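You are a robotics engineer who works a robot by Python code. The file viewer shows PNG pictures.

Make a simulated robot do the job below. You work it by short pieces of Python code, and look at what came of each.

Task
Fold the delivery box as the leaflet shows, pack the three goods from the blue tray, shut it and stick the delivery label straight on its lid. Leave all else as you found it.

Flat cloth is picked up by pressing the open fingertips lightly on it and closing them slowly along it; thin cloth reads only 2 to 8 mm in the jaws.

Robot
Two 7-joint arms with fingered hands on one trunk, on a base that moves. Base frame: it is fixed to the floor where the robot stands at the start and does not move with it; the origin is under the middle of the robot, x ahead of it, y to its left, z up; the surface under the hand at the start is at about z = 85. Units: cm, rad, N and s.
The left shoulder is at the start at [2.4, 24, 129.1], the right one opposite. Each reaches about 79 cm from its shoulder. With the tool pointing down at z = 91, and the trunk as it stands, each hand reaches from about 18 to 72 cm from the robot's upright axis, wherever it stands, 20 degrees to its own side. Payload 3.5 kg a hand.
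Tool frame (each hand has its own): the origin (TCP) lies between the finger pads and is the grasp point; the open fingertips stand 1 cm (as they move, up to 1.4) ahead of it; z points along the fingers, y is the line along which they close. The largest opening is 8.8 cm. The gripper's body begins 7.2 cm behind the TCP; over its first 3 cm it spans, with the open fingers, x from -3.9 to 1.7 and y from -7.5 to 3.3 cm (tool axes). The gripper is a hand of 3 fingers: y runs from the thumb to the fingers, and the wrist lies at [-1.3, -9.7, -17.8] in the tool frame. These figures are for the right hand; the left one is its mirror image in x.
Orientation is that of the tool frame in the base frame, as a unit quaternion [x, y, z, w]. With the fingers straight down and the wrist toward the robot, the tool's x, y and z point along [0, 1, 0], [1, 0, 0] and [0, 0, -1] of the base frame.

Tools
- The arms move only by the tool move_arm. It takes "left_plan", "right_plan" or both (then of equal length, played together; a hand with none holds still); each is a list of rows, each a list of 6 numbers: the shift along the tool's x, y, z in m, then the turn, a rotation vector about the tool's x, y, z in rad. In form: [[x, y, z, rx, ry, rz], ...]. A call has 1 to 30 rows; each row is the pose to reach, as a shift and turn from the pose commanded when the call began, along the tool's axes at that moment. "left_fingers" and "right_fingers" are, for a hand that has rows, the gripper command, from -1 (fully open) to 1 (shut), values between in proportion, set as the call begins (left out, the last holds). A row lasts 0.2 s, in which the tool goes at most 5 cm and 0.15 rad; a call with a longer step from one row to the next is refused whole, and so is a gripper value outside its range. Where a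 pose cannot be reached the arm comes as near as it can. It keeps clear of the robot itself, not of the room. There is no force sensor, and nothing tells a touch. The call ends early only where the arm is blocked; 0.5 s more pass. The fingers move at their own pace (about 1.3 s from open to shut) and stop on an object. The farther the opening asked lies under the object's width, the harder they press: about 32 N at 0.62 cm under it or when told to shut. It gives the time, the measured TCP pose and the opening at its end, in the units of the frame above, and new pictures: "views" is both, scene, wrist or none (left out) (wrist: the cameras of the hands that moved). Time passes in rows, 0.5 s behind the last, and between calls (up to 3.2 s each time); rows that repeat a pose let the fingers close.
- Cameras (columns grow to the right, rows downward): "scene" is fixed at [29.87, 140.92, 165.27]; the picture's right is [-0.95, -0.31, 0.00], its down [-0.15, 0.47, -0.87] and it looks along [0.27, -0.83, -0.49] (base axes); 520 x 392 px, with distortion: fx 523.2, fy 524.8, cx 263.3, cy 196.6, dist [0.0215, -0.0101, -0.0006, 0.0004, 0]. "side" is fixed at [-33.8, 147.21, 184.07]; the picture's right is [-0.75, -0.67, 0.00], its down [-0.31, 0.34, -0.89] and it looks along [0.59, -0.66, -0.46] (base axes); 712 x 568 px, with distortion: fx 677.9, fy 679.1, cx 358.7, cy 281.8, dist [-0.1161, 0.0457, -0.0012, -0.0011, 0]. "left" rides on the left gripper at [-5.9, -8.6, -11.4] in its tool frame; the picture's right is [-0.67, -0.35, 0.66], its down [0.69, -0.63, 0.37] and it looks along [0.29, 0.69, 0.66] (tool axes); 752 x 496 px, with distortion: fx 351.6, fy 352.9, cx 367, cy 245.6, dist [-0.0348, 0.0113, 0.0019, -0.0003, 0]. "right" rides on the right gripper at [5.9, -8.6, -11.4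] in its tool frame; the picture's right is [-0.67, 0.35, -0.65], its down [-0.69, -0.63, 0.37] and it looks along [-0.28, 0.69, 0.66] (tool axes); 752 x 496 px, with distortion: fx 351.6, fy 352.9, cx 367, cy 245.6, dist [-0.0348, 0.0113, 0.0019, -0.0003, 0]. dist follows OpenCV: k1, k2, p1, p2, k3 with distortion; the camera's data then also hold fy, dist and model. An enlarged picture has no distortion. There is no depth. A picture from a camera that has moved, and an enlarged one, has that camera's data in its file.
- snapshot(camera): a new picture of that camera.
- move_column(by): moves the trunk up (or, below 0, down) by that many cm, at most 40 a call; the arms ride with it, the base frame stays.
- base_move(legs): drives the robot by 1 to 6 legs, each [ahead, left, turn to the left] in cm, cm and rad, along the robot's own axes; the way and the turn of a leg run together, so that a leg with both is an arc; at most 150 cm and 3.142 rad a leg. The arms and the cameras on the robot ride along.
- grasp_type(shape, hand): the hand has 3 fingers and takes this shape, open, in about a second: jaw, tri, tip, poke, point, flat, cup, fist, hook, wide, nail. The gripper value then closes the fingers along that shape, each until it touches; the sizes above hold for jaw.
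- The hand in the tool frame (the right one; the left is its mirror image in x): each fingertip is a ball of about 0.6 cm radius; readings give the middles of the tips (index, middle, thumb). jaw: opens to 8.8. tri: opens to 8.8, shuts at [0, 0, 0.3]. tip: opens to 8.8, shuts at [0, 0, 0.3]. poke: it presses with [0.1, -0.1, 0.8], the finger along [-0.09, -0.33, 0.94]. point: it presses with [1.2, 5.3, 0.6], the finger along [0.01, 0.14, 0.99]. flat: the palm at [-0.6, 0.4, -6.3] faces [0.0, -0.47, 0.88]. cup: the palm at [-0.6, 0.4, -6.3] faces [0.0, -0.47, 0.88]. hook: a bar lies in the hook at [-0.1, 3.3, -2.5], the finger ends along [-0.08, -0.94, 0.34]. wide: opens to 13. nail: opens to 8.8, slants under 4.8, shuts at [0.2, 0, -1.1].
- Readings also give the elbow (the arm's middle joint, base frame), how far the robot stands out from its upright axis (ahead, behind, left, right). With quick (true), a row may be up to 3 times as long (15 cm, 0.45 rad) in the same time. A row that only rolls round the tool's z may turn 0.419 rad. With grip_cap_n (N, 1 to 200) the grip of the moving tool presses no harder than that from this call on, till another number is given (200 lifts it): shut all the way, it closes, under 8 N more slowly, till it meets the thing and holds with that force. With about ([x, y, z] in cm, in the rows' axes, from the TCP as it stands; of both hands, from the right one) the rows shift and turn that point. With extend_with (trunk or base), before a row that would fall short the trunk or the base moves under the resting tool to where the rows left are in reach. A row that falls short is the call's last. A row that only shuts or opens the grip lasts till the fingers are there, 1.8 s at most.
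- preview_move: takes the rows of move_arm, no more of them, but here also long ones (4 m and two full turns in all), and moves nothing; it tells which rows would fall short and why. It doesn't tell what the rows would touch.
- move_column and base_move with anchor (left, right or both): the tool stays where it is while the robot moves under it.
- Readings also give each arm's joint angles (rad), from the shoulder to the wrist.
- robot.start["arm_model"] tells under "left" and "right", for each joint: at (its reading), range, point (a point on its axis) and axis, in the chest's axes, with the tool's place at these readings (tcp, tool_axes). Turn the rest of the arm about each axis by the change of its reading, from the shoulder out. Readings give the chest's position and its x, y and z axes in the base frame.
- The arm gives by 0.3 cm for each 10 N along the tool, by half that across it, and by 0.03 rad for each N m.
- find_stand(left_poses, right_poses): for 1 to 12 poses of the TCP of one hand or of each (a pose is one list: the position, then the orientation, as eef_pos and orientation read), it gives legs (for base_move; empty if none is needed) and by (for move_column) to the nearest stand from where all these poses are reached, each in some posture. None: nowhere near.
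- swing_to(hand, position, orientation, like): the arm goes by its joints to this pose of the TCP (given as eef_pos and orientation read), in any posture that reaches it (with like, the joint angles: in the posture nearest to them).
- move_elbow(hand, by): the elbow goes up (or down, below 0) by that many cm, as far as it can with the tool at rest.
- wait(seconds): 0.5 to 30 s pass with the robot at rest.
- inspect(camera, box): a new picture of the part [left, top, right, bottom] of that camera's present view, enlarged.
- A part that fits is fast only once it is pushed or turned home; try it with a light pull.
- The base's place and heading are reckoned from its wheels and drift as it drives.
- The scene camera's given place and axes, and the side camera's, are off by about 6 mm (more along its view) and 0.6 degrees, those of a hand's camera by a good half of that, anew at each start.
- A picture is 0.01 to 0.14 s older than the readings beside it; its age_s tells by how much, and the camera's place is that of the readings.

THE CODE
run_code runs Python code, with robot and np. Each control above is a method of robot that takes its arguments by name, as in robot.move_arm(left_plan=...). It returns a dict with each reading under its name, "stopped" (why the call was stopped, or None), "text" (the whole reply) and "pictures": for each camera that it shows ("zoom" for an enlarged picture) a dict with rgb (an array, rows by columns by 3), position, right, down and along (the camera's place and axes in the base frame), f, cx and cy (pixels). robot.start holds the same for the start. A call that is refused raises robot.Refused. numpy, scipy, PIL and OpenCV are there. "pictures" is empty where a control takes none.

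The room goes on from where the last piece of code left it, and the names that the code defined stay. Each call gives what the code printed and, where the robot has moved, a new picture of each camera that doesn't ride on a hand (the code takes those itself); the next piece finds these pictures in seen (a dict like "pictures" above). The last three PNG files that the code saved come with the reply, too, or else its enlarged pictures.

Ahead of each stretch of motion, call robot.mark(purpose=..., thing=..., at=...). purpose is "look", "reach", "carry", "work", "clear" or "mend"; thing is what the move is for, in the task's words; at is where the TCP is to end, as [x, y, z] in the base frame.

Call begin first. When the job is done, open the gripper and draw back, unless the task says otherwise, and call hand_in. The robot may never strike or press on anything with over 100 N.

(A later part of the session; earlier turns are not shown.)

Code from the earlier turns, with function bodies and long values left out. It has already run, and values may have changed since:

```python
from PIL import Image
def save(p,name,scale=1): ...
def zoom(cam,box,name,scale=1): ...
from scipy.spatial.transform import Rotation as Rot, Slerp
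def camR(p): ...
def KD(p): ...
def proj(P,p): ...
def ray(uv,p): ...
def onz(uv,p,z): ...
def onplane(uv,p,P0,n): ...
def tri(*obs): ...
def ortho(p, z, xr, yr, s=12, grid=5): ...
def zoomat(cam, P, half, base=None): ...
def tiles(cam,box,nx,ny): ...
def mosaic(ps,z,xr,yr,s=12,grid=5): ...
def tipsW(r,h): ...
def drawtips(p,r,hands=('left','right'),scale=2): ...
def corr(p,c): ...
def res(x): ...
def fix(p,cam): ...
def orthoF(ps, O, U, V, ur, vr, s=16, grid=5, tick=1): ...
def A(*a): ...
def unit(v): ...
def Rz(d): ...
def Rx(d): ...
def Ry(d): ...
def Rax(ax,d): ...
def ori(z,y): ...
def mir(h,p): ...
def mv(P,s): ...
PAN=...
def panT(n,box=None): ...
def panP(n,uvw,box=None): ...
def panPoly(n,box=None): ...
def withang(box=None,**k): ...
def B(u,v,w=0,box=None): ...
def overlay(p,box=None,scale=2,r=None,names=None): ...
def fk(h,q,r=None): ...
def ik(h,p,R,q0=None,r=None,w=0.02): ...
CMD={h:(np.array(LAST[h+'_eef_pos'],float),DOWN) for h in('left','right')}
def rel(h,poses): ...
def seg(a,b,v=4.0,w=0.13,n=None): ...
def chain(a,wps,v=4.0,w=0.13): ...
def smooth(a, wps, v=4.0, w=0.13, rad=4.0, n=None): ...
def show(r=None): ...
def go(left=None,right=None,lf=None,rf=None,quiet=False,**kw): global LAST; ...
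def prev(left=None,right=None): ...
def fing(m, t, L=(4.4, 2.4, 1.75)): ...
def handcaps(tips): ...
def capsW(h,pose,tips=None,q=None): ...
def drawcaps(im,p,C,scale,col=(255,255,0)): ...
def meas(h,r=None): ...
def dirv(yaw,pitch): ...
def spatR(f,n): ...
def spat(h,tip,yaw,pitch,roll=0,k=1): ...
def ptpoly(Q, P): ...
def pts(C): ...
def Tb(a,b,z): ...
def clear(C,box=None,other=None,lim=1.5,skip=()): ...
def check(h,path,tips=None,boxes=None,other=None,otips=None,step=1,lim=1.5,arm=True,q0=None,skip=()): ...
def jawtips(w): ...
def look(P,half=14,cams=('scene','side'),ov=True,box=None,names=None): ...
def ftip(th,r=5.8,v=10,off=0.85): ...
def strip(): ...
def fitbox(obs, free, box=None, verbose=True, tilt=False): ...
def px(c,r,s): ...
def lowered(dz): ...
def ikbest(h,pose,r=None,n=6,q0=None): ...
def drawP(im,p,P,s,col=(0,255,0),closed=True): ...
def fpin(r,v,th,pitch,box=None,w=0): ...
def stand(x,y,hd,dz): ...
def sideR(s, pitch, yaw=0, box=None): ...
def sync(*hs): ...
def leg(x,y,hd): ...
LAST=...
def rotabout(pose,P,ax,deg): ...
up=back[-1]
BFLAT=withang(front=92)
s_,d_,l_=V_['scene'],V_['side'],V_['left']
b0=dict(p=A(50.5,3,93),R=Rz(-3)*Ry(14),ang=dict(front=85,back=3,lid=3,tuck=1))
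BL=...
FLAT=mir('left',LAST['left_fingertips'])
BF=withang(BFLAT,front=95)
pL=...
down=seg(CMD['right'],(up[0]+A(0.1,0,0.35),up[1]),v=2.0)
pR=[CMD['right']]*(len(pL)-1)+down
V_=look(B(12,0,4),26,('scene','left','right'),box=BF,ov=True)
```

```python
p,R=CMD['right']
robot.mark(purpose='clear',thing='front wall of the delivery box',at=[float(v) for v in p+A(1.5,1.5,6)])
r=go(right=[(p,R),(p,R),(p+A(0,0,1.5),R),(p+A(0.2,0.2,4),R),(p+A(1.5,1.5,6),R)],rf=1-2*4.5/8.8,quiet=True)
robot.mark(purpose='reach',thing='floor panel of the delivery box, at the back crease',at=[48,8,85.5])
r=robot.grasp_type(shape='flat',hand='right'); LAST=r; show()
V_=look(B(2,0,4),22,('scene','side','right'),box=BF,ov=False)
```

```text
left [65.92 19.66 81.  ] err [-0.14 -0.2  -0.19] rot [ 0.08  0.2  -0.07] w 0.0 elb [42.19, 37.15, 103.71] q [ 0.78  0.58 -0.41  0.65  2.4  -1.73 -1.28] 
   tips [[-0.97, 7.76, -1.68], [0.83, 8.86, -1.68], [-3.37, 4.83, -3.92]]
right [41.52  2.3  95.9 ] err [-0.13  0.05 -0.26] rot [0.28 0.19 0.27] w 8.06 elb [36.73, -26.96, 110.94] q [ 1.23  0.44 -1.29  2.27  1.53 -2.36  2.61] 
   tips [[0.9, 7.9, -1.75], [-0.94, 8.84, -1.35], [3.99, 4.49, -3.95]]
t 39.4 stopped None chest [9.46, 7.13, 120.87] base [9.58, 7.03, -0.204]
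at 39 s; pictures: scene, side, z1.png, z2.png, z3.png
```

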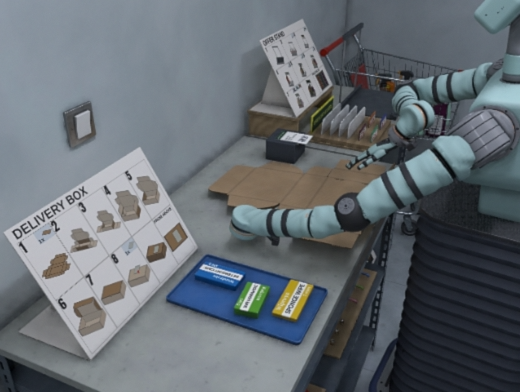

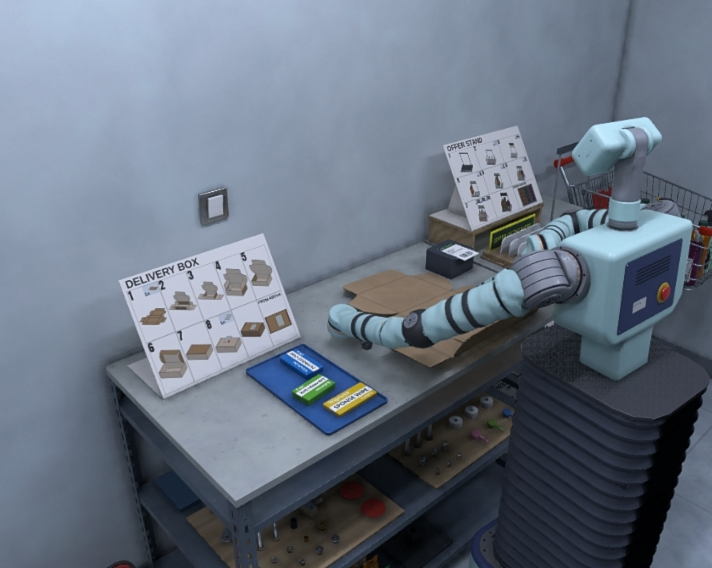

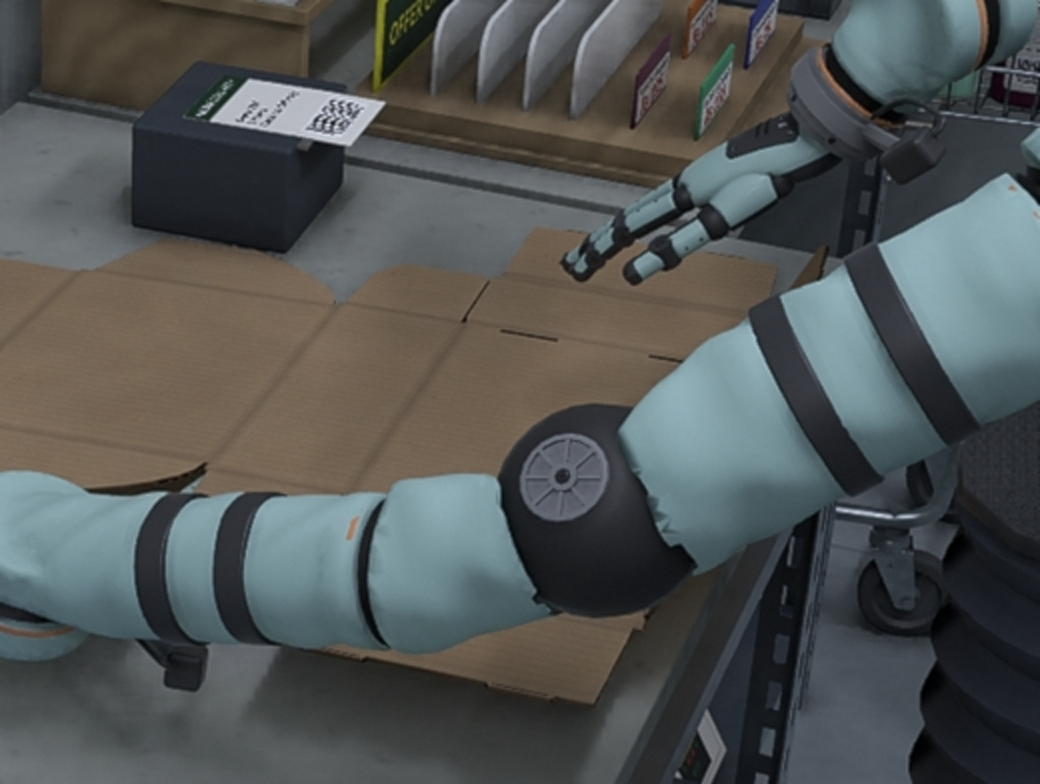

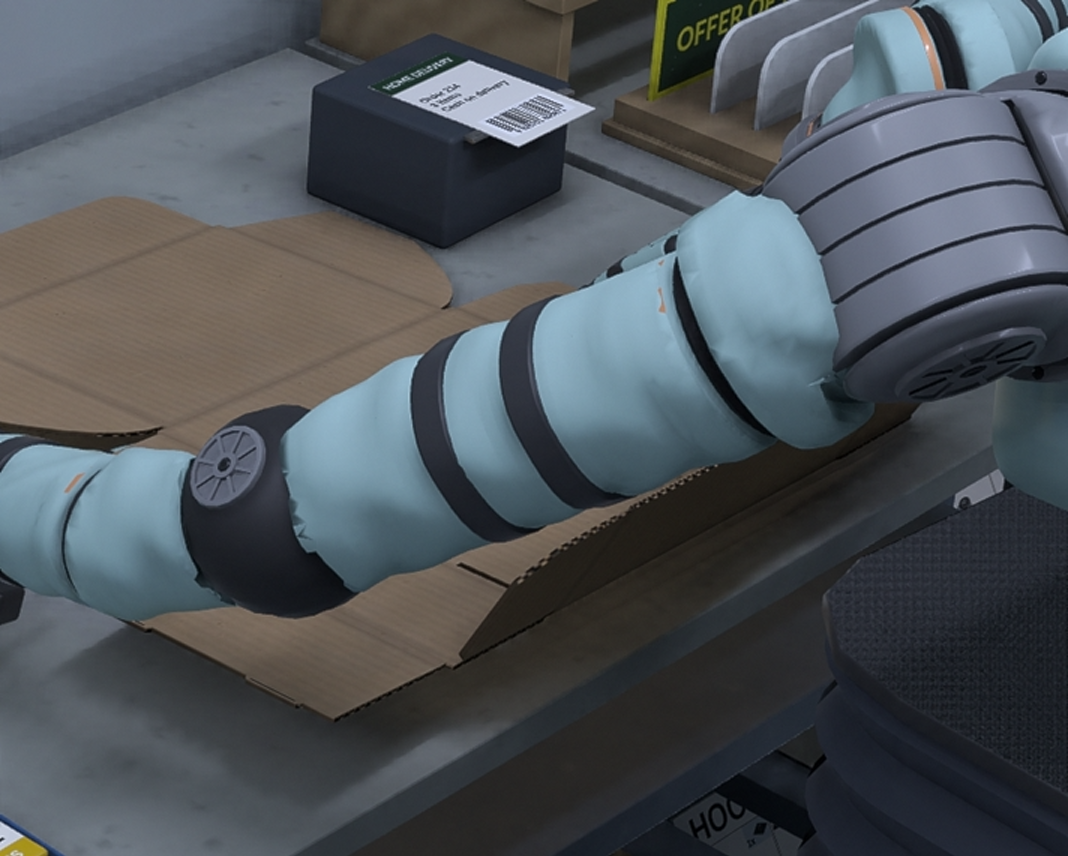

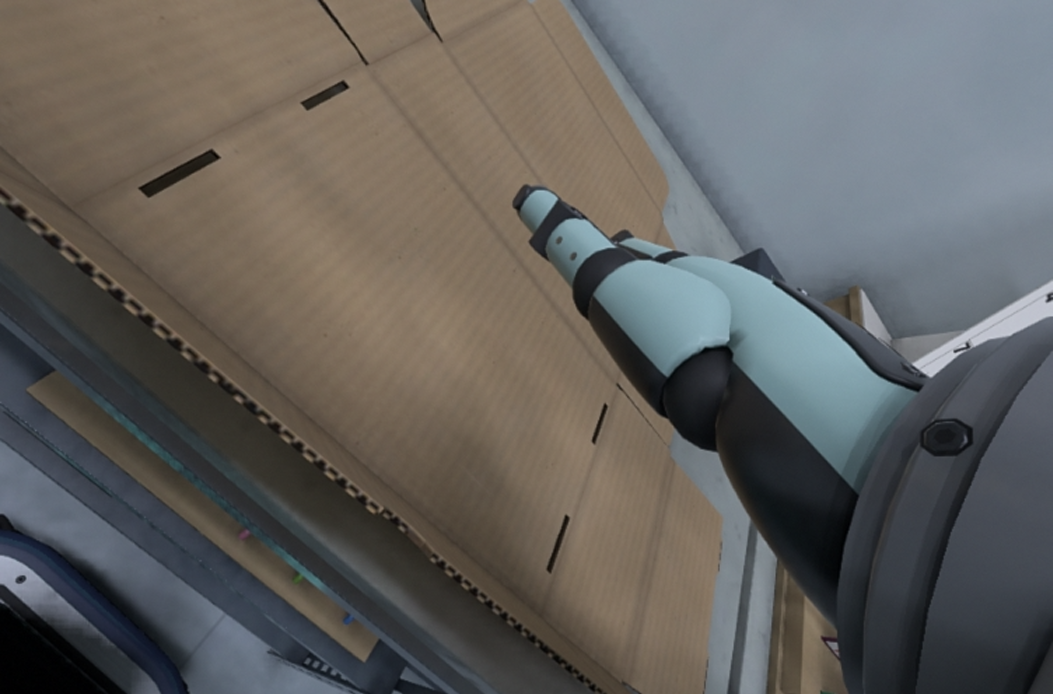

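```python
s_,d_,r_=V_['scene'],V_['side'],V_['right']
b0=dict(p=A(50,3,86.5),R=Rz(-3)*Rx(6),ang=dict(front=60,back=0,lid=0,tuck=0))
BL=fitbox([('floor',(4.54,12.9,.08),px(325,95,1.4),r_),('floor',(-4.54,12.9,.08),px(181,173,1.4),r_),('floor',(4.54,-12.9,.08),px(600,423,1.4),r_),('floor',(-4.54,-12.9,.08),px(558,543,1.4),r_),
('floor',(4.54,-12.9,.08),px(529,335,2),s_),('inR',(7.93,-29.8,.08),px(535,228,2),s_),('inR',(-7.93,-29.8,.08),px(779,264,2),s_),('inL',(-7.93,29.8,0),px(595,703,2),s_),('inL',(-7.93,29.8,0),px(335,719,1.5),d_),
('feL',(-14.6,21.3),px(513,584,1.5),d_),('feR',(-14.6,-21.3),px(826,247,2),s_),('front',(-16.4,1),px(382,512,1.4),r_),('front',(-16.4,-1),px(404,528,1.4),r_),
('flR',(30,-19.4,.08),px(166,240,2),s_),('flR',(30,-19.4,.08),px(326,211,1.5),d_),('lid',(16.5,12.45,.08),px(206,464,2),s_),('lid',(16.5,12.45,.08),px(439,40,1.4),r_),('lid',(16.5,-12.45,.08),px(335,303,2),s_)],['x','y','z','yaw','pitch','roll','back','lid','front'],b0)
Image.fromarray(overlay(s_,BL,2,LAST)).save('z1.png');Image.fromarray(overlay(r_,BL,1.4,LAST)).save('z2.png')
print(clear(capsW('left',meas('left')),BL))
```

```text
p [49.97  3.32 87.34] ypr [-1.67  0.65  4.99] {'front': np.float64(63.2), 'back': np.float64(0.9), 'lid': np.float64(-2.2), 'tuck': 0} 
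res [-0.1  -0.17 -0.16 -0.24  0.21 -0.15  0.26 -0.06  0.   -0.13 -0.04  0.34 -0.09  0.31 -0.11  0.25 -0.22  0.18 -0.01  0.1  -0.1  -0.26 -0.16 -0.07  0.63  0.63
  0.   -0.04  0.2   0.06  0.12  0.03  0.1   0.02  0.08  0.03]
back:-0.4(index2) lid:0.7(middle2) beL:-0.7(body) flL:0.5(middle1) table:0.1(index3)
at 39 s; pictures: z1.png, z2.png
```

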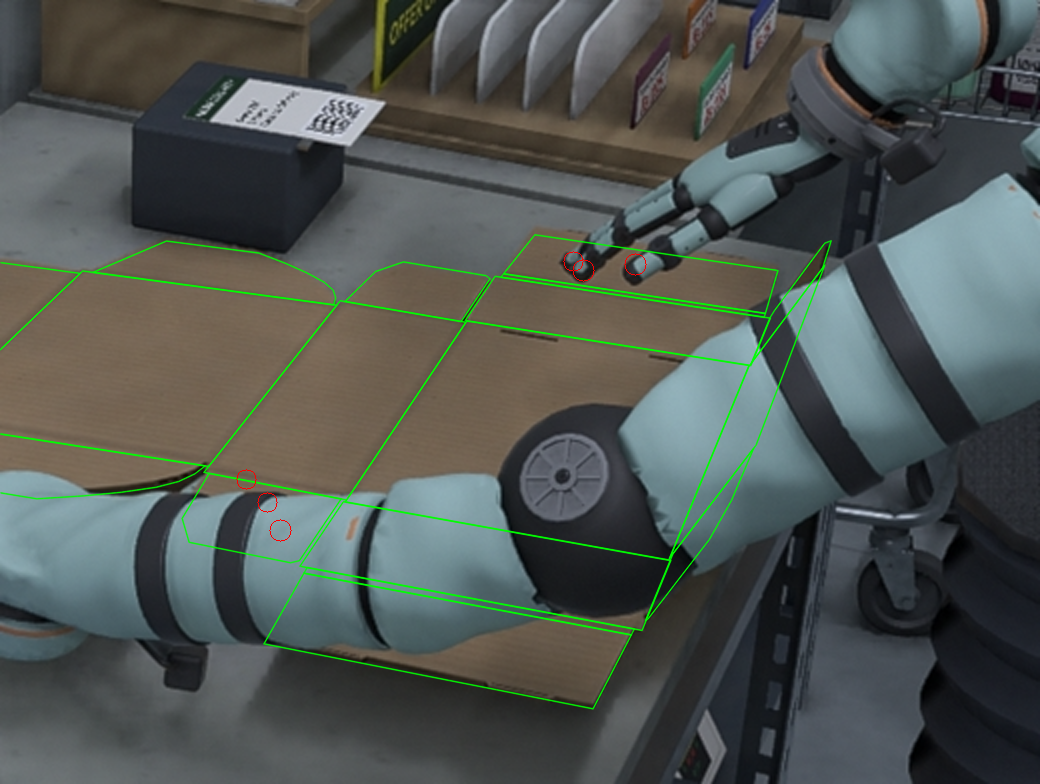

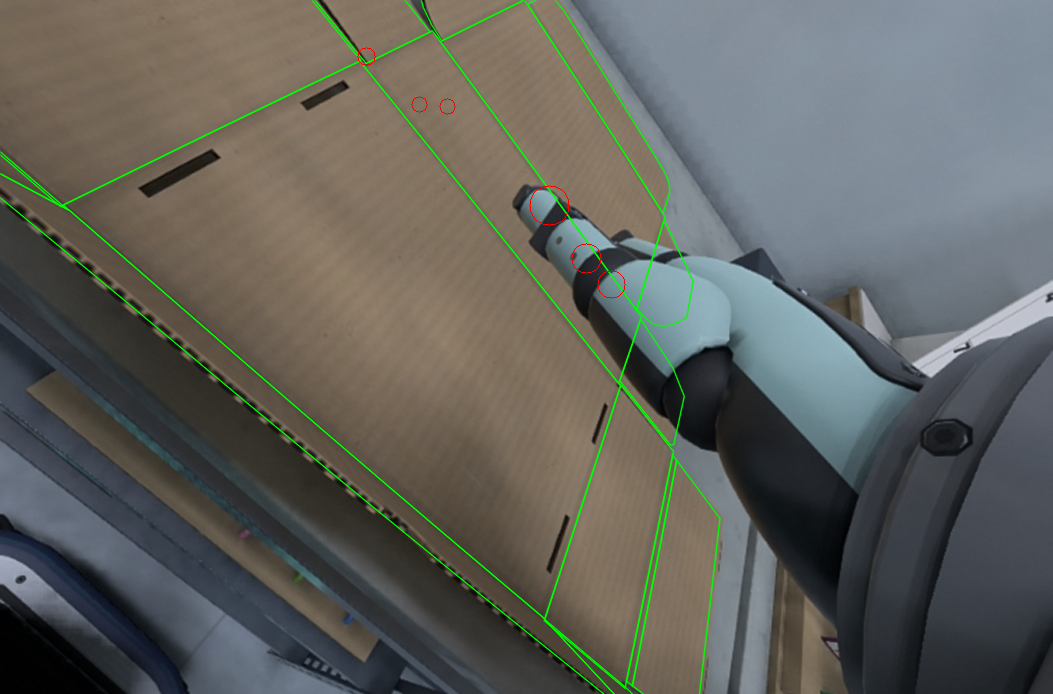

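```python
sync('right','left')
BOX=dict(p=A(50.0,3.3,85.05),R=Rz(-1.7),ang=dict(front=62))
tgt=spat('right',B(6.2,5.5,0.0),5,31,roll=8)
print(tgt[0]+tgt[1].apply(FLAT))
pR=smooth(CMD['right'],[spat('right',B(5.4,5.0,5.5),5,32,roll=8),spat('right',B(6.2,5.5,3.0),5,31,roll=8)],v=2.2,rad=1.5)+[spat('right',B(6.2,5.5,h),5,31,roll=8) for h in(2.0,1.1,0.4,0.05)]
check('right',pR,FLAT,boxes=[BL]*(len(pR)-3)+[BOX]*3,other=[CMD['left']],otips=FLAT,lim=1.2); prev(right=pR)
```

```text
[[55.29 10.41 85.22]
 [56.36  8.61 85.05]
 [52.1  12.52 87.39]]
0 [42.5  3.6 94.5] 
1 [43.4  4.7 93.2] 
2 [44.4  6.  91.8] 
3 [45.4  7.2 90.4] 
4 [46.4  8.5 88.9] 
5 [47.1  9.3 87.5] 
6 [47.8  9.6 85.6] floor:-0.4(middle3) front:-0.4(body) feL:0.9(body)
7 [47.8  9.6 84.6] floor:-0.7(index3) front:-1.3(body) feL:0.5(body)
8 [47.8  9.6 83.7] floor:0.4(middle3) front:0.6(body) table:0.6(middle3)
9 [47.8  9.6 83. ] floor:-0.3(middle3) front:-0.0(body) table:-0.1(middle3)
10 [47.8  9.6 82.6] floor:-0.7(middle3) front:-0.3(body) table:-0.5(middle3)
q [ 1.09  0.24 -1.56  1.77  0.68 -1.67  2.28]
every row is in reach
right fingertips at the last pose, as now bent (base frame): [[55.5, 10.2, 85.4], [56.5, 8.4, 84.9], [51.9, 13.0, 87.5]]
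at 39 s; pictures: scene, side
```

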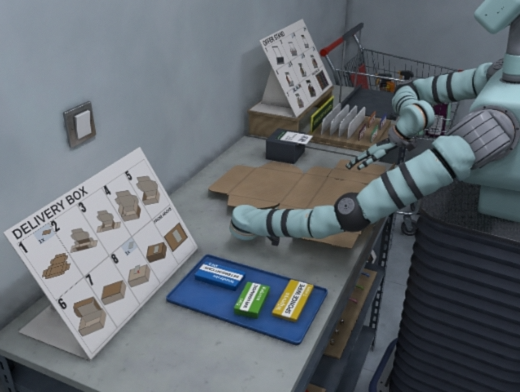

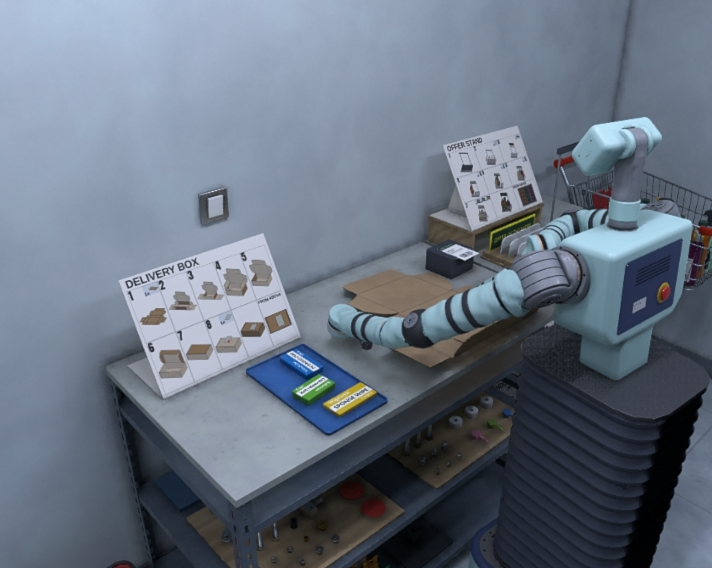

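```python
pR=smooth(CMD['right'],[spat('right',B(5.4,5.0,5.5),5,37,roll=8),spat('right',B(6.2,5.5,3.0),5,36,roll=8)],v=2.4,rad=1.5)+[spat('right',B(6.2,5.5,h),5,p_,roll=8) for h,p_ in((2.0,35.5),(1.1,35),(0.4,34.5),(0.05,34.5))]
robot.mark(purpose='work',thing='floor panel of the delivery box: hold it down at the back crease',at=[float(v) for v in pR[-1][0]])
r=go(right=pR); print(tipsW(r,'right'))
BOX=withang(back=22,beL=15)
V_=look(B(8,0,4),22,('scene','left','right'))
```

```text
left [65.96 19.52 81.02] err [ 0.04 -0.14  0.02] rot [0.23 0.12 0.08] w 0.0 elb [42.75, 37.25, 103.5] q [ 0.78  0.58 -0.41  0.65  2.4  -1.73 -1.28] 
   tips [[-0.97, 7.76, -1.68], [0.83, 8.86, -1.68], [-3.37, 4.83, -3.92]]
right [47.85  9.59 83.51] err [ 0.2  -0.04  0.35] rot [-0.58 -1.64 -0.47] w 0.0 elb [33.89, -22.18, 103.42] q [ 1.03  0.23 -1.47  1.79  0.73 -1.74  2.2 ] 
   tips [[0.99, 8.24, -2.21], [-0.85, 9.44, -2.31], [3.34, 4.67, -3.85]]
t 41.9 stopped None chest [9.43, 7.16, 120.86] base [9.58, 7.03, -0.204]
[[55.89 10.3  86.46]
 [57.08  8.45 86.46]
 [52.19 12.48 88.04]]
at 42 s; pictures: scene, side, z1.png, z2.png, z3.png
```

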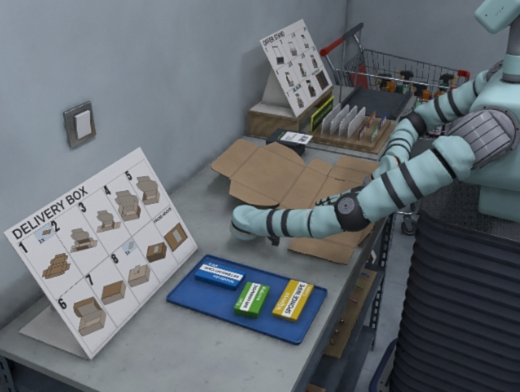

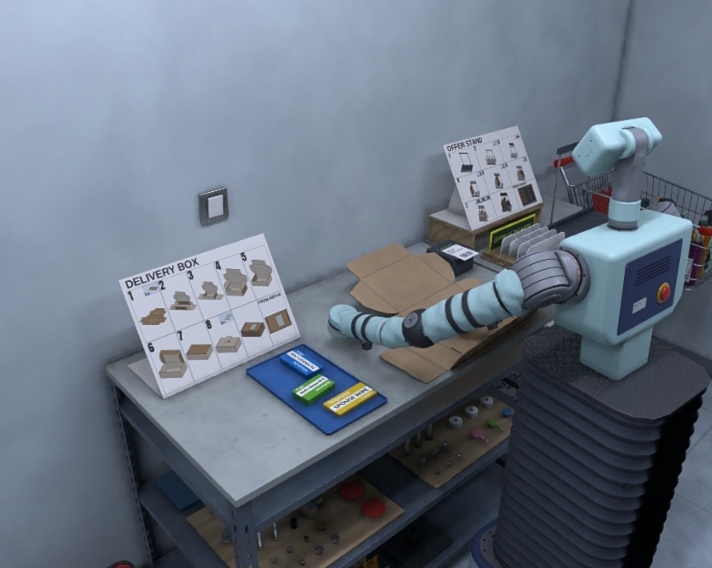

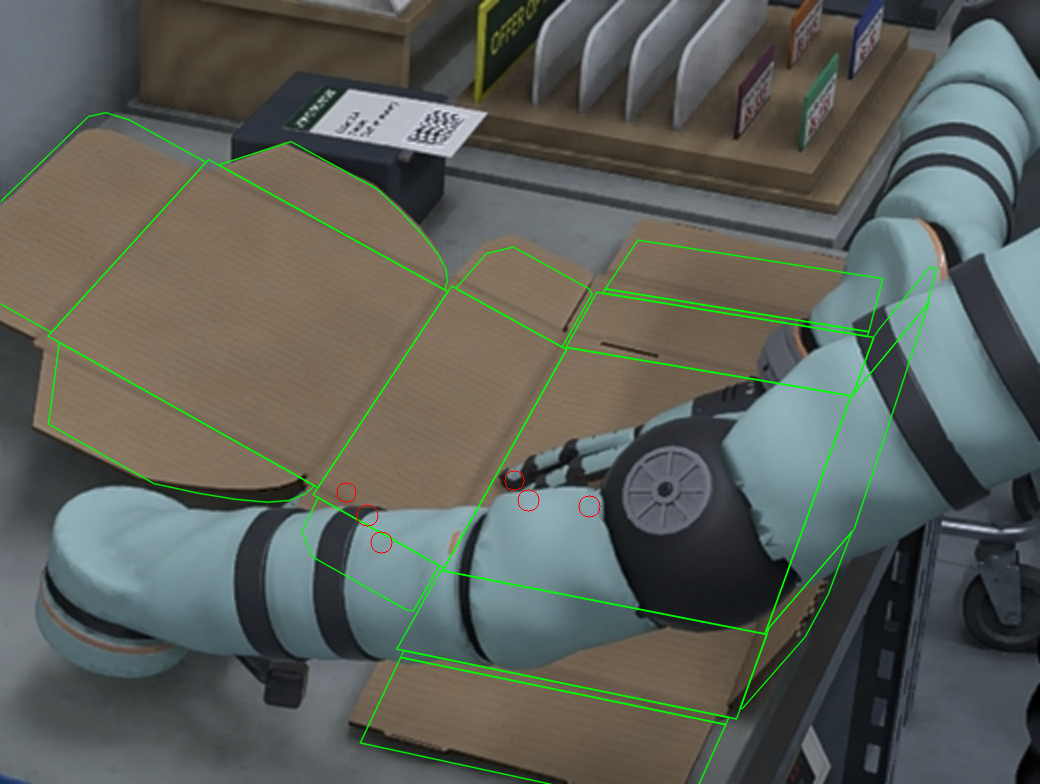

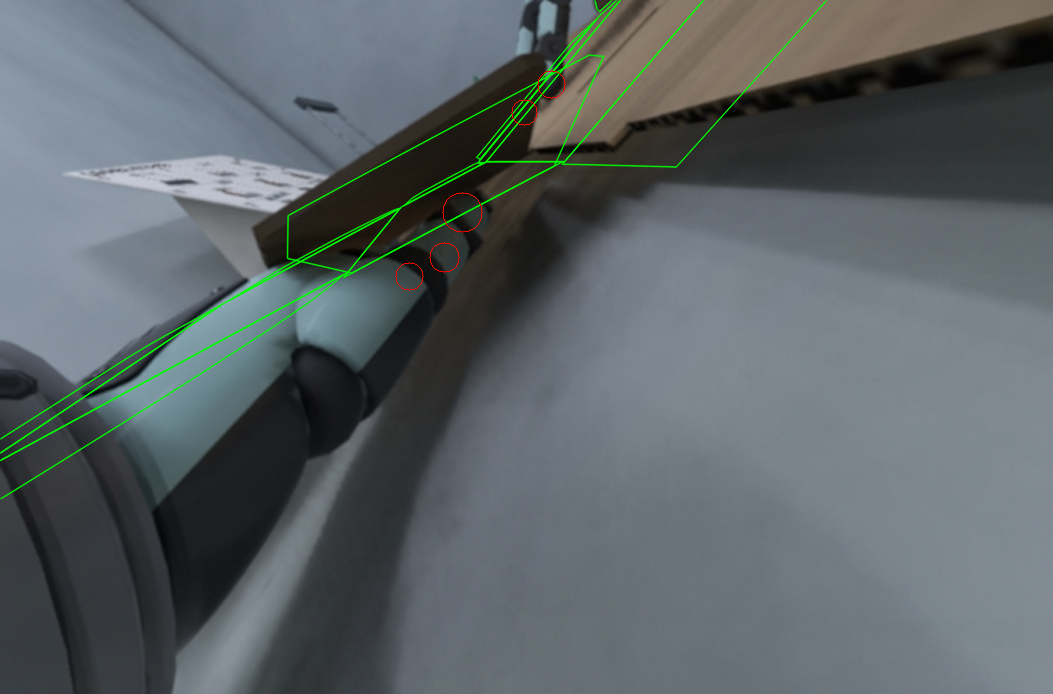

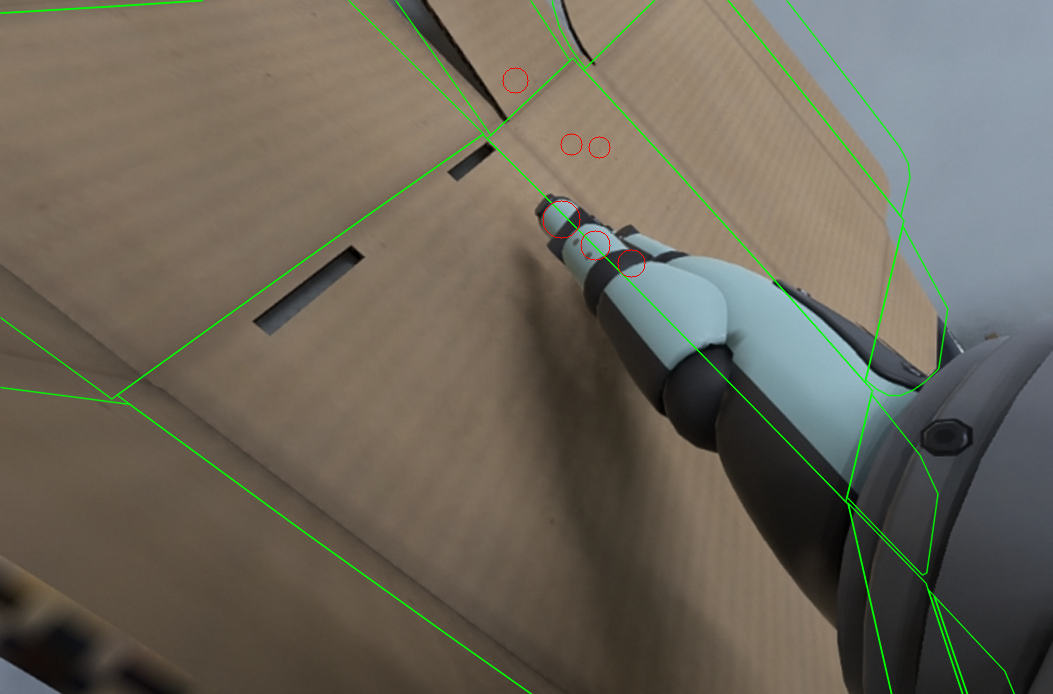

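```python
BOX['p']=A(50.3,3.2,85.05); BOX['R']=Rz(-1.9)
def btip(th,r=6.45,v=10.2,off=0.85): return panP('back',[8.55+r,v,-off],withang(back=th))
hold2=spat('right',B(4.6,5.4,-1.9),5,41,roll=8)
ths=np.array([25,35,47,59,71,83,95,107,119,130,140,148,155.])
def bpose(t): return spat('left',btip(t),np.interp(t,[20,60,150],[-99,-97,-94]),np.interp(t,[20,60,150],[13,15,18]),roll=np.interp(t,[15,150],[0,112]))
pL=chain(CMD['left'],[bpose(t) for t in ths],v=2,w=0.145); print(len(pL))
pL=[bpose(t) for t in np.linspace(24,155,16)]
bx=[withang(back=t+max(0,(60-t)*0.2),beL=0) for t in np.linspace(24,155,16)]
check('left',pL,FLAT,boxes=bx,other=[meas('right')],otips=LAST['right_fingertips'],lim=1.0); prev(pL,[hold2])
for t in(120,130,140,145): print(t,clear(capsW('right',meas('right'),q=LAST['right_joint angles']),withang(back=t),lim=1.5))
```

```text
22
0 [66.6 20.2 81.7] back:-0.8(index2) lid:0.8(middle2) beL:-1.2(body) flL:0.7(middle1) table:0.8(index3)
1 [67.  20.1 82.8] back:-0.8(index2) lid:0.6(middle2) beL:-1.1(body) flL:0.5(middle1)
2 [67.3 20.  83.8] back:-0.7(index2) lid:0.5(middle2) beL:-1.0(body) flL:0.4(middle1)
3 [67.4 19.9 84.9] back:-0.7(index3) lid:0.3(middle2) beL:-0.9(body) flL:0.2(middle1)
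4 [67.4 19.8 86. ] back:-0.7(index3) lid:0.2(middle2) beL:-0.8(body) flL:0.1(middle1)
5 [67.2 19.7 87.1] back:-0.7(index3) lid:0.2(middle2) beL:-0.7(thumb2) flL:0.2(middle1)
6 [66.9 19.5 88. ] back:-0.6(index3) lid:0.3(middle2) beL:-0.8(index1) flL:0.3(middle1)
7 [66.5 19.4 89. ] back:-0.6(index3) lid:0.4(middle2) beL:-0.9(index1) flL:0.4(middle1)
8 [66.  19.2 89.8] back:-0.7(index3) lid:0.5(middle2) beL:-0.8(index1) flL:0.6(middle2)
9 [65.3 19.  90.5] back:-0.7(index3) lid:0.6(middle2) beL:-0.8(index1) flL:0.7(middle2)
10 [64.6 18.8 91.2] back:-0.7(index2) lid:0.7(middle2) beL:-0.8(index1) flL:0.8(middle2) hand:3.8(middle3/index2)
11 [63.8 18.7 91.7] back:-0.8(index2) lid:0.8(middle2) beL:-0.9(index1) flL:0.9(middle2) hand:3.1(middle3/index2)
12 [63.  18.5 92.1] back:-0.8(index2) lid:0.8(middle2) beL:-0.8(index1) flL:1.0(middle2) hand:2.6(middle3/index2)
13 [62.1 18.3 92.3] back:-0.8(index2) lid:0.9(middle2) beL:-0.8(index1) hand:2.1(middle3/index2)
14 [61.2 18.1 92.5] back:-0.7(index2) lid:1.0(middle2) beL:-0.7(index2) hand:1.3(middle3/thumb2)
15 [60.5 18.  92. ] back:-0.8(index2) beL:-0.8(index2) outL:0.6(thumb2) table:0.8(thumb2) hand:0.5(middle3/thumb2)
q [ 0.14  0.4   0.12  1.67  2.12 -1.51 -2.88]
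every row is in reach
left fingertips at the last pose, as now bent (base frame): [[55.0, 14.5, 87.4], [53.5, 13.3, 88.5], [56.2, 18.7, 86.4]]
right fingertips at the last pose, as now bent (base frame): [[54.6, 10.1, 84.0], [55.8, 8.2, 83.8], [51.2, 12.3, 86.2]]
120 floor:0.7(index3) front:0.7(body) back:0.3(middle3) table:0.9(index3)
130 floor:0.7(index3) front:0.7(body) back:-0.1(middle3) lid:0.7(index1) table:0.9(index3)
140 floor:0.7(index3) front:0.7(body) back:-0.7(index1) lid:-1.7(body) tuck:-2.6(fore) flR:-0.7(fore) table:0.9(index3)
145 floor:0.7(index3) front:0.7(body) back:-0.7(index2) lid:-2.9(body) tuck:-4.8(body) flR:-1.0(fore) table:0.9(index3)
at 42 s; pictures: scene, side
```

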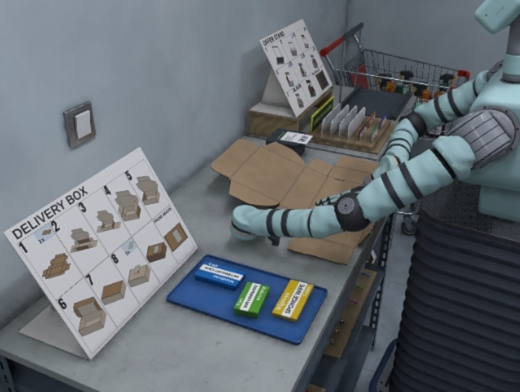

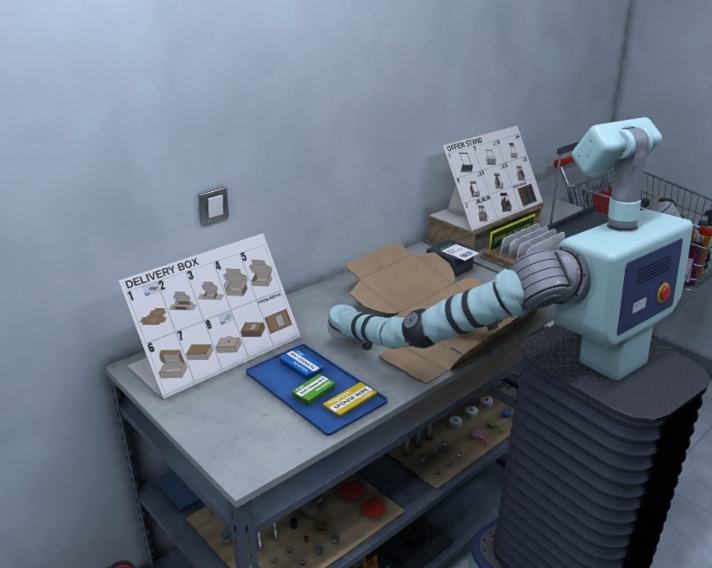

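```python
def bpose(t): return spat('left',btip(t),np.interp(t,[20,55,75,92,120,150],[-99,-99.5,-103,-107,-103,-96]),np.interp(t,[20,55,92,120,150],[12,8,11,20,30]),roll=np.interp(t,[15,90,125,150],[0,76,106,110]))
T1=np.linspace(24,98,11); T2=np.linspace(98,146,8)[1:]
pL=[bpose(t) for t in T1]; pL2=[bpose(t) for t in T2]
check('left',pL+pL2,FLAT,boxes=[withang(back=t+max(3,(70-t)*0.25),beL=0) for t in np.r_[T1,T2]],other=[meas('right')],otips=LAST['right_fingertips'],lim=1.0)
hR=seg(CMD['right'],hold2,n=3)
P=[CMD['left']]*2+pL
print(max(np.linalg.norm((a[1].inv()*b[1]).as_rotvec()) for a,b in zip(P,(P+pL2)[1:])))
prev(P+pL2,hR)
```

```text
0 [66.8 20.  81.5] back:-0.4(index2) beL:-0.9(index1) table:0.4(body)
1 [67.3 19.8 82.3] back:-0.4(index2) beL:-0.9(index1) table:0.1(body)
2 [67.8 19.5 83.1] back:-0.4(index2) beL:-0.9(index1) table:-0.1(body)
3 [68.1 19.3 84. ] back:-0.5(index2) beL:-0.9(index1) table:-0.3(body)
4 [68.3 19.  84.9] back:-0.5(index2) lid:0.9(middle2) beL:-0.8(index1) flL:1.0(middle2) table:-0.5(body)
5 [68.5 18.8 86. ] back:-0.5(index2) lid:0.8(middle2) beL:-0.9(index1) flL:0.9(middle2) table:-0.2(body)
6 [68.5 18.5 87.1] back:-0.4(index2) lid:0.9(middle2) beL:-0.7(index1) table:0.2(body)
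7 [68.4 18.2 88.2] back:-0.2(index2) lid:1.0(middle2) beL:-0.5(index1) table:0.6(body)
8 [68.2 17.8 89.3] back:-0.1(index2) beL:-0.2(index1)
9 [67.8 17.3 90.3] back:0.1(index2) beL:0.0(index1)
10 [67.1 17.3 91.3] back:0.1(index2) beL:0.1(index1)
11 [66.3 17.2 92.1] back:0.1(index2) beL:0.1(index2)
12 [65.5 17.1 92.8] back:0.2(index2) beL:0.2(index2) hand:3.8(middle3/index2)
13 [64.6 17.  93.5] back:0.2(index2) beL:0.2(index2) hand:3.3(middle3/index2)
14 [63.7 16.9 94. ] back:0.2(index2) beL:0.3(index2) hand:2.8(middle3/index2)
15 [62.9 17.  93.9] back:0.2(index2) beL:0.2(index2) hand:2.3(middle3/index2)
16 [62.1 17.  93.7] back:0.1(index2) beL:0.1(index2) hand:2.0(middle3/index2)
17 [61.4 17.  93.5] back:0.1(index2) beL:0.1(index2) hand:1.3(middle3/thumb2)
q [ 0.22  0.46  0.08  1.75  1.98 -1.58 -2.65]
0.1685127995547366
every row is in reach
left fingertips at the last pose, as now bent (base frame): [[55.6, 14.7, 88.4], [54.2, 13.3, 89.3], [57.0, 18.9, 88.2]]
right fingertips at the last pose, as now bent (base frame): [[54.6, 10.1, 84.0], [55.8, 8.2, 83.8], [51.2, 12.3, 86.2]]
at 42 s; pictures: scene, side
```

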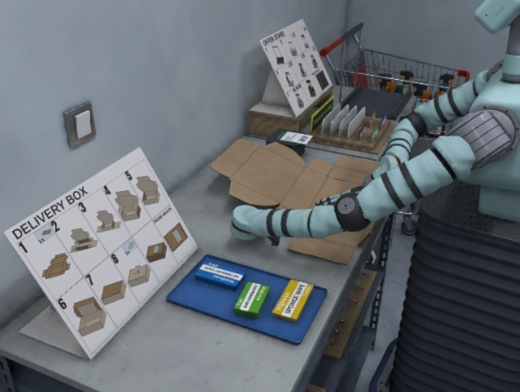

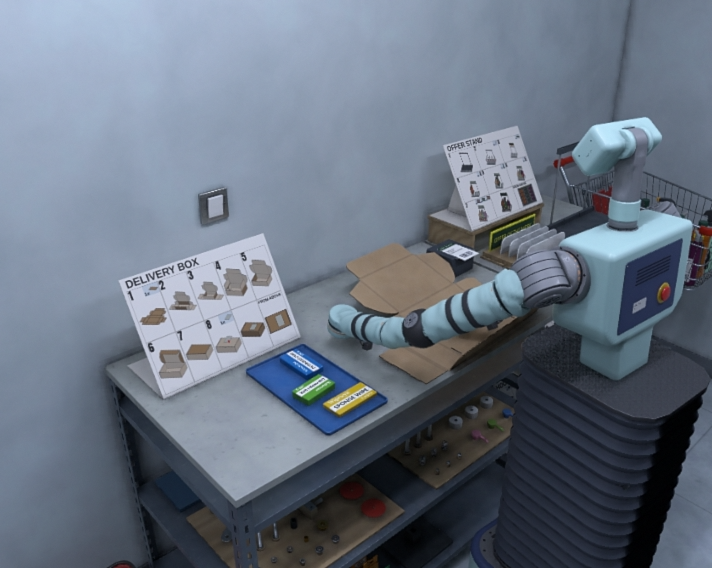

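```python
def resamp(a,poses,v=4.0,w=0.14,n=None):
    P=[a]+list(poses); c=[0]
    for x,y in zip(P,P[1:]): c.append(c[-1]+max(np.linalg.norm(y[0]-x[0])/v,np.linalg.norm((x[1].inv()*y[1]).as_rotvec())/w,1e-6))
    n=n or max(1,int(np.ceil(c[-1]-1e-6))); out=[]
    for t in np.linspace(0,c[-1],n+1)[1:]:
        i=min(np.searchsorted(c,t,side='left'),len(P)-1); i=max(i,1); f=(t-c[i-1])/(c[i]-c[i-1]); x,y=P[i-1],P[i]
        out.append((x[0]+(y[0]-x[0])*f,x[1]*Rot.from_rotvec((x[1].inv()*y[1]).as_rotvec()*f)))
    return out
def bpose(t): return spat('left',btip(t),np.interp(t,[20,55,75,92,120,150],[-99,-100,-104,-107,-103,-96]),np.interp(t,[20,55,92,120,150],[14,12.5,13,20,30]),roll=np.interp(t,[15,90,125,150],[0,76,106,110]))
pL=resamp(CMD['left'],[bpose(t) for t in np.linspace(24,98,20)],v=1.5)
check('left',pL,FLAT,lim=1.0,step=2,skip=list(PAN))
robot.mark(purpose='work',thing='back wall of the delivery box: fold it up',at=[float(v) for v in pL[-1][0]])
r=go([CMD['left']]*3+pL,hR); print(tipsW(r,'right'))
BOX=withang(back=97,beL=0)
V_=look(B(6,0,10),24,('scene','left','right'))
```

```text
0 [66.7 20.1 81.7] table:0.6(index3)
2 [67.8 19.8 83.4] 
4 [68.4 19.3 85.4] 
6 [68.6 18.7 87.4] 
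8 [68.3 17.9 89.4] 
10 [67.1 17.3 91.4] 
q [ 0.49  0.53 -0.02  1.24  2.31 -1.69 -2.43]
left [67.14 17.41 91.54] err [0.05 0.14 0.1 ] rot [-0.12  0.15  0.57] w 0.0 elb [35.82, 41.26, 98.73] q [ 0.48  0.57 -0.07  1.26  2.34 -1.64 -2.45] 
   tips [[-0.94, 7.73, -1.63], [1.0, 8.63, -1.27], [-3.44, 4.79, -3.92]]
right [46.93  9.46 83.48] err [0.73 0.02 1.29] rot [-0.29 -4.79 -0.33] w 8.06 elb [33.74, -21.97, 103.4] q [ 1.02  0.23 -1.45  1.79  0.79 -1.76  2.18] 
   tips [[1.02, 7.98, -1.88], [-0.94, 9.23, -2.0], [3.34, 4.67, -3.85]]
t 45.2 stopped None chest [9.3, 7.3, 120.91] base [9.58, 7.03, -0.204]
[[54.87 10.26 85.62]
 [56.11  8.29 85.57]
 [51.52 12.38 87.74]]
at 45 s; pictures: scene, side, z1.png, z2.png, z3.png
```

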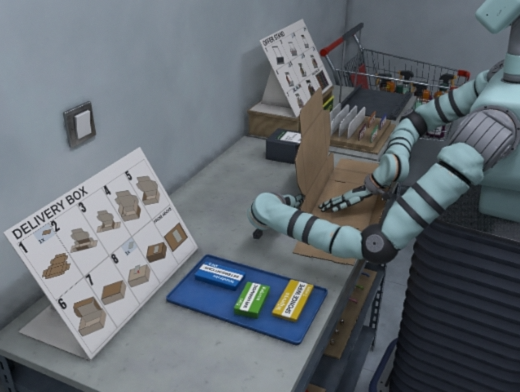

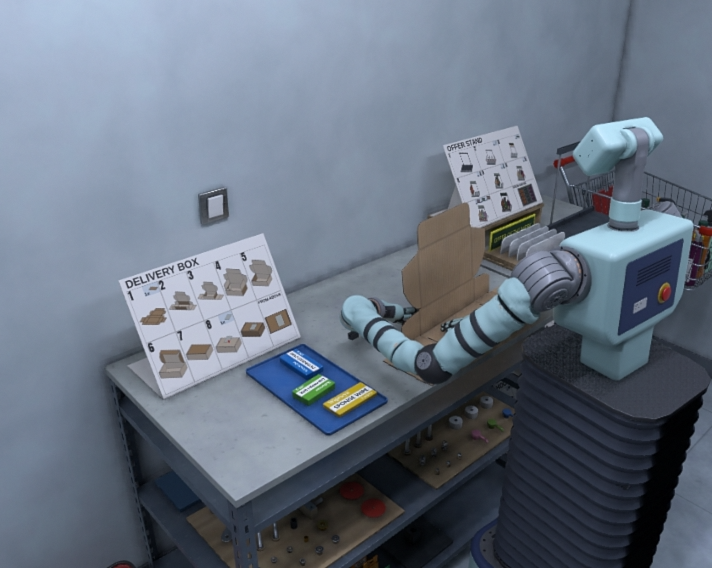

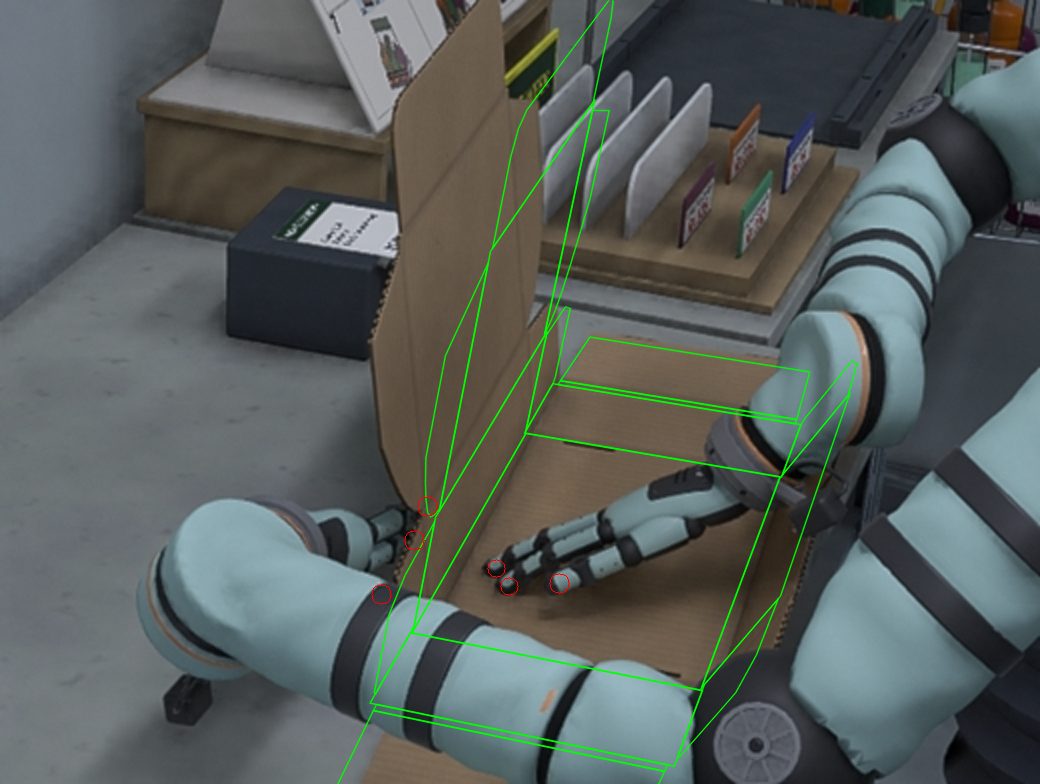

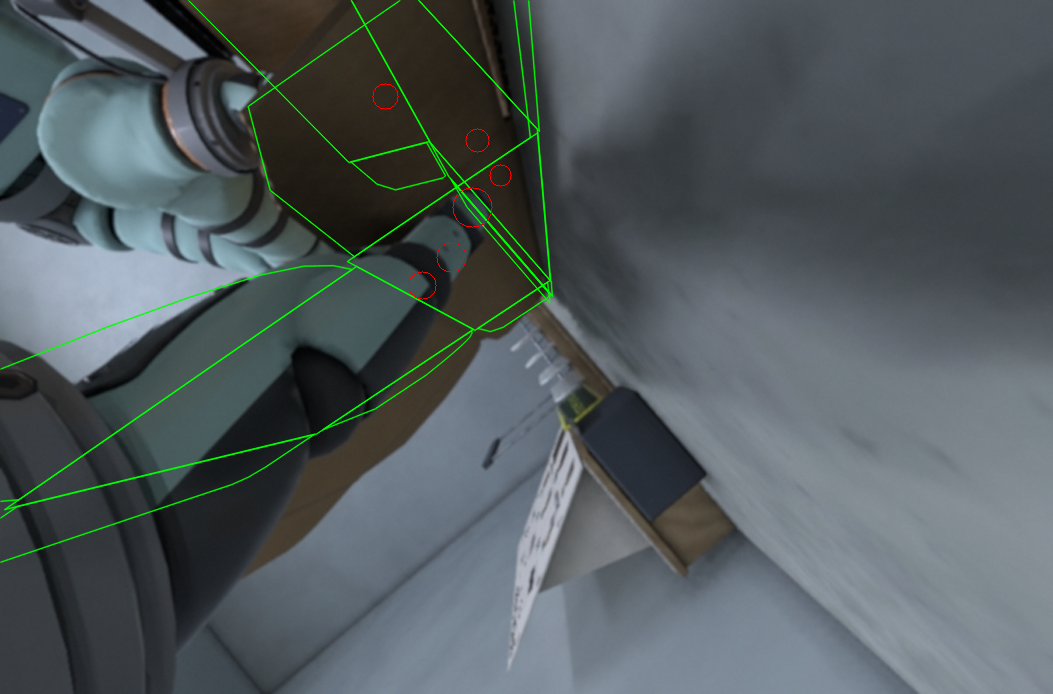

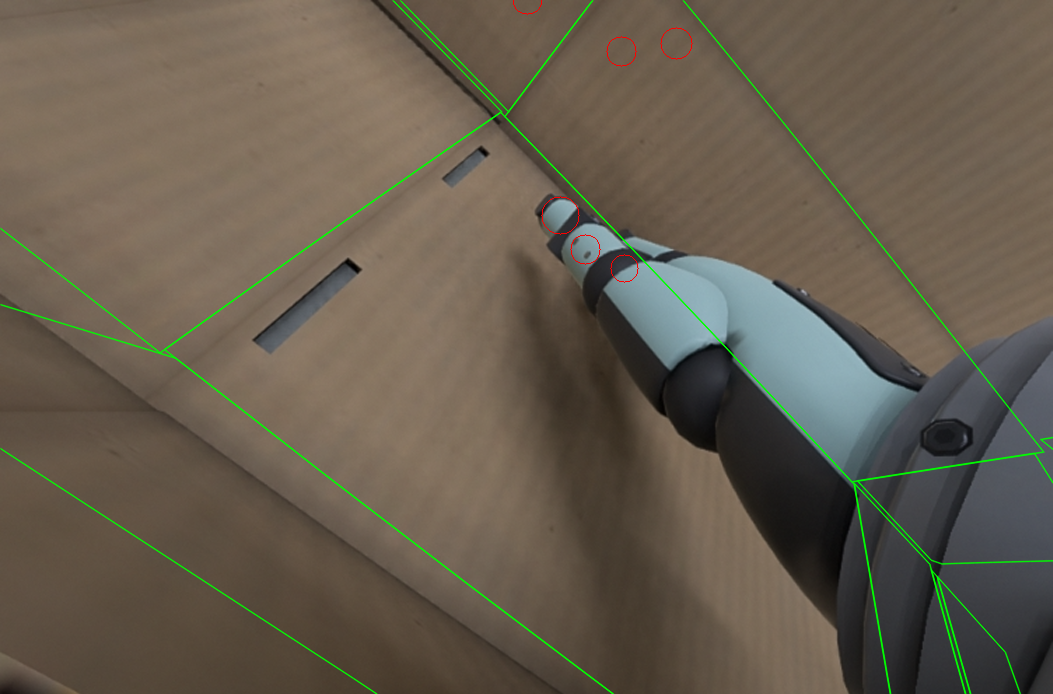

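```python
s_,l_,r_=V_['scene'],V_['left'],V_['right']
BOX=fitbox([('floor',(4.54,12.9,.08),px(466,166,1.4),r_),('floor',(-4.54,12.9,.08),px(308,306,1.4),r_),('floor',(4.54,-12.9,.08),px(589,446,2),s_),('inR',(7.93,-29.8,.08),px(586,335,2),s_),
('flL',(30,19.4),px(372,341,2),s_),('flR',(30,-19.4),px(537,99,2),s_),('beR',(14.6,-21.3),px(557,305,2),s_),('beL',(14.6,21.3),px(268,190,1.4),l_)],['x','y','yaw','back','lid'])
T2=np.linspace(100,150,16)
pL=resamp(CMD['left'],[bpose(t) for t in T2],v=1.2)
check('left',pL,FLAT,boxes=[withang(back=t-9) for t in np.linspace(105,150,len(pL))],other=[meas('right')],otips=LAST['right_fingertips'],lim=1.0)
for t in(120,130,135,140): print(t,clear(capsW('right',meas('right'),q=LAST['right_joint angles']),withang(back=t),lim=1.5))
prev(pL)
```

```text
p [49.73  2.8  85.05] ypr [-1.05  0.    0.  ] {'front': 62, 'back': np.float64(81.5), 'beL': 0, 'lid': np.float64(3.2)} 
res [ 0.23 -0.13  0.27 -0.28 -0.05 -0.11  0.44 -0.06 -0.09 -0.02  0.08  0.01 -0.41 -0.09  0.23 -0.93]
0 [66.1 17.  91.7] back:-0.5(index2) lid:0.4(middle2) beL:-0.6(index1) flL:0.5(middle2)
1 [65.3 16.9 92.5] back:-0.5(index2) lid:0.5(middle2) beL:-0.5(index1) flL:0.6(middle2)
2 [64.4 16.8 93.2] back:-0.4(index2) lid:0.5(middle2) beL:-0.4(index2) flL:0.7(middle2) hand:3.8(middle3/index2)
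3 [63.5 16.7 93.7] back:-0.3(index2) lid:0.6(middle2) beL:-0.3(index2) flL:0.8(middle2) hand:3.2(middle3/index2)
4 [62.4 16.6 93.9] back:-0.5(index2) lid:0.6(middle2) beL:-0.4(index2) flL:0.8(middle2) hand:2.5(middle3/index1)
5 [61.3 16.7 93.7] back:-0.8(index2) lid:0.4(middle2) beL:-0.7(index2) flL:0.6(middle2) hand:1.9(middle3/index1)
6 [60.3 16.7 93.3] back:-0.7(middle3) lid:0.3(middle2) beL:-0.8(index2) flL:0.5(middle2) hand:1.0(middle3/thumb2)
q [ 0.19  0.5   0.02  1.8   1.94 -1.49 -2.66]
120 floor:-0.2(middle3) front:1.3(body) back:1.0(middle3) table:0.0(middle3)
130 floor:-0.2(middle3) front:1.3(body) back:0.7(middle3) lid:0.5(body) tuck:0.2(body) flR:1.5(fore) table:0.0(middle3)
135 floor:-0.2(middle3) front:1.3(body) back:0.3(index1) lid:-1.5(body) tuck:-2.1(body) flR:-0.1(fore) table:0.0(middle3)
140 floor:-0.2(middle3) front:1.3(body) back:-0.3(index1) lid:-2.9(body) tuck:-4.4(body) flR:-1.0(fore) table:0.0(middle3)
every row is in reach
left fingertips at the last pose, as now bent (base frame): [[54.5, 14.3, 88.2], [53.5, 12.8, 89.2], [55.9, 18.7, 88.0]]
at 45 s; pictures: scene, side
```

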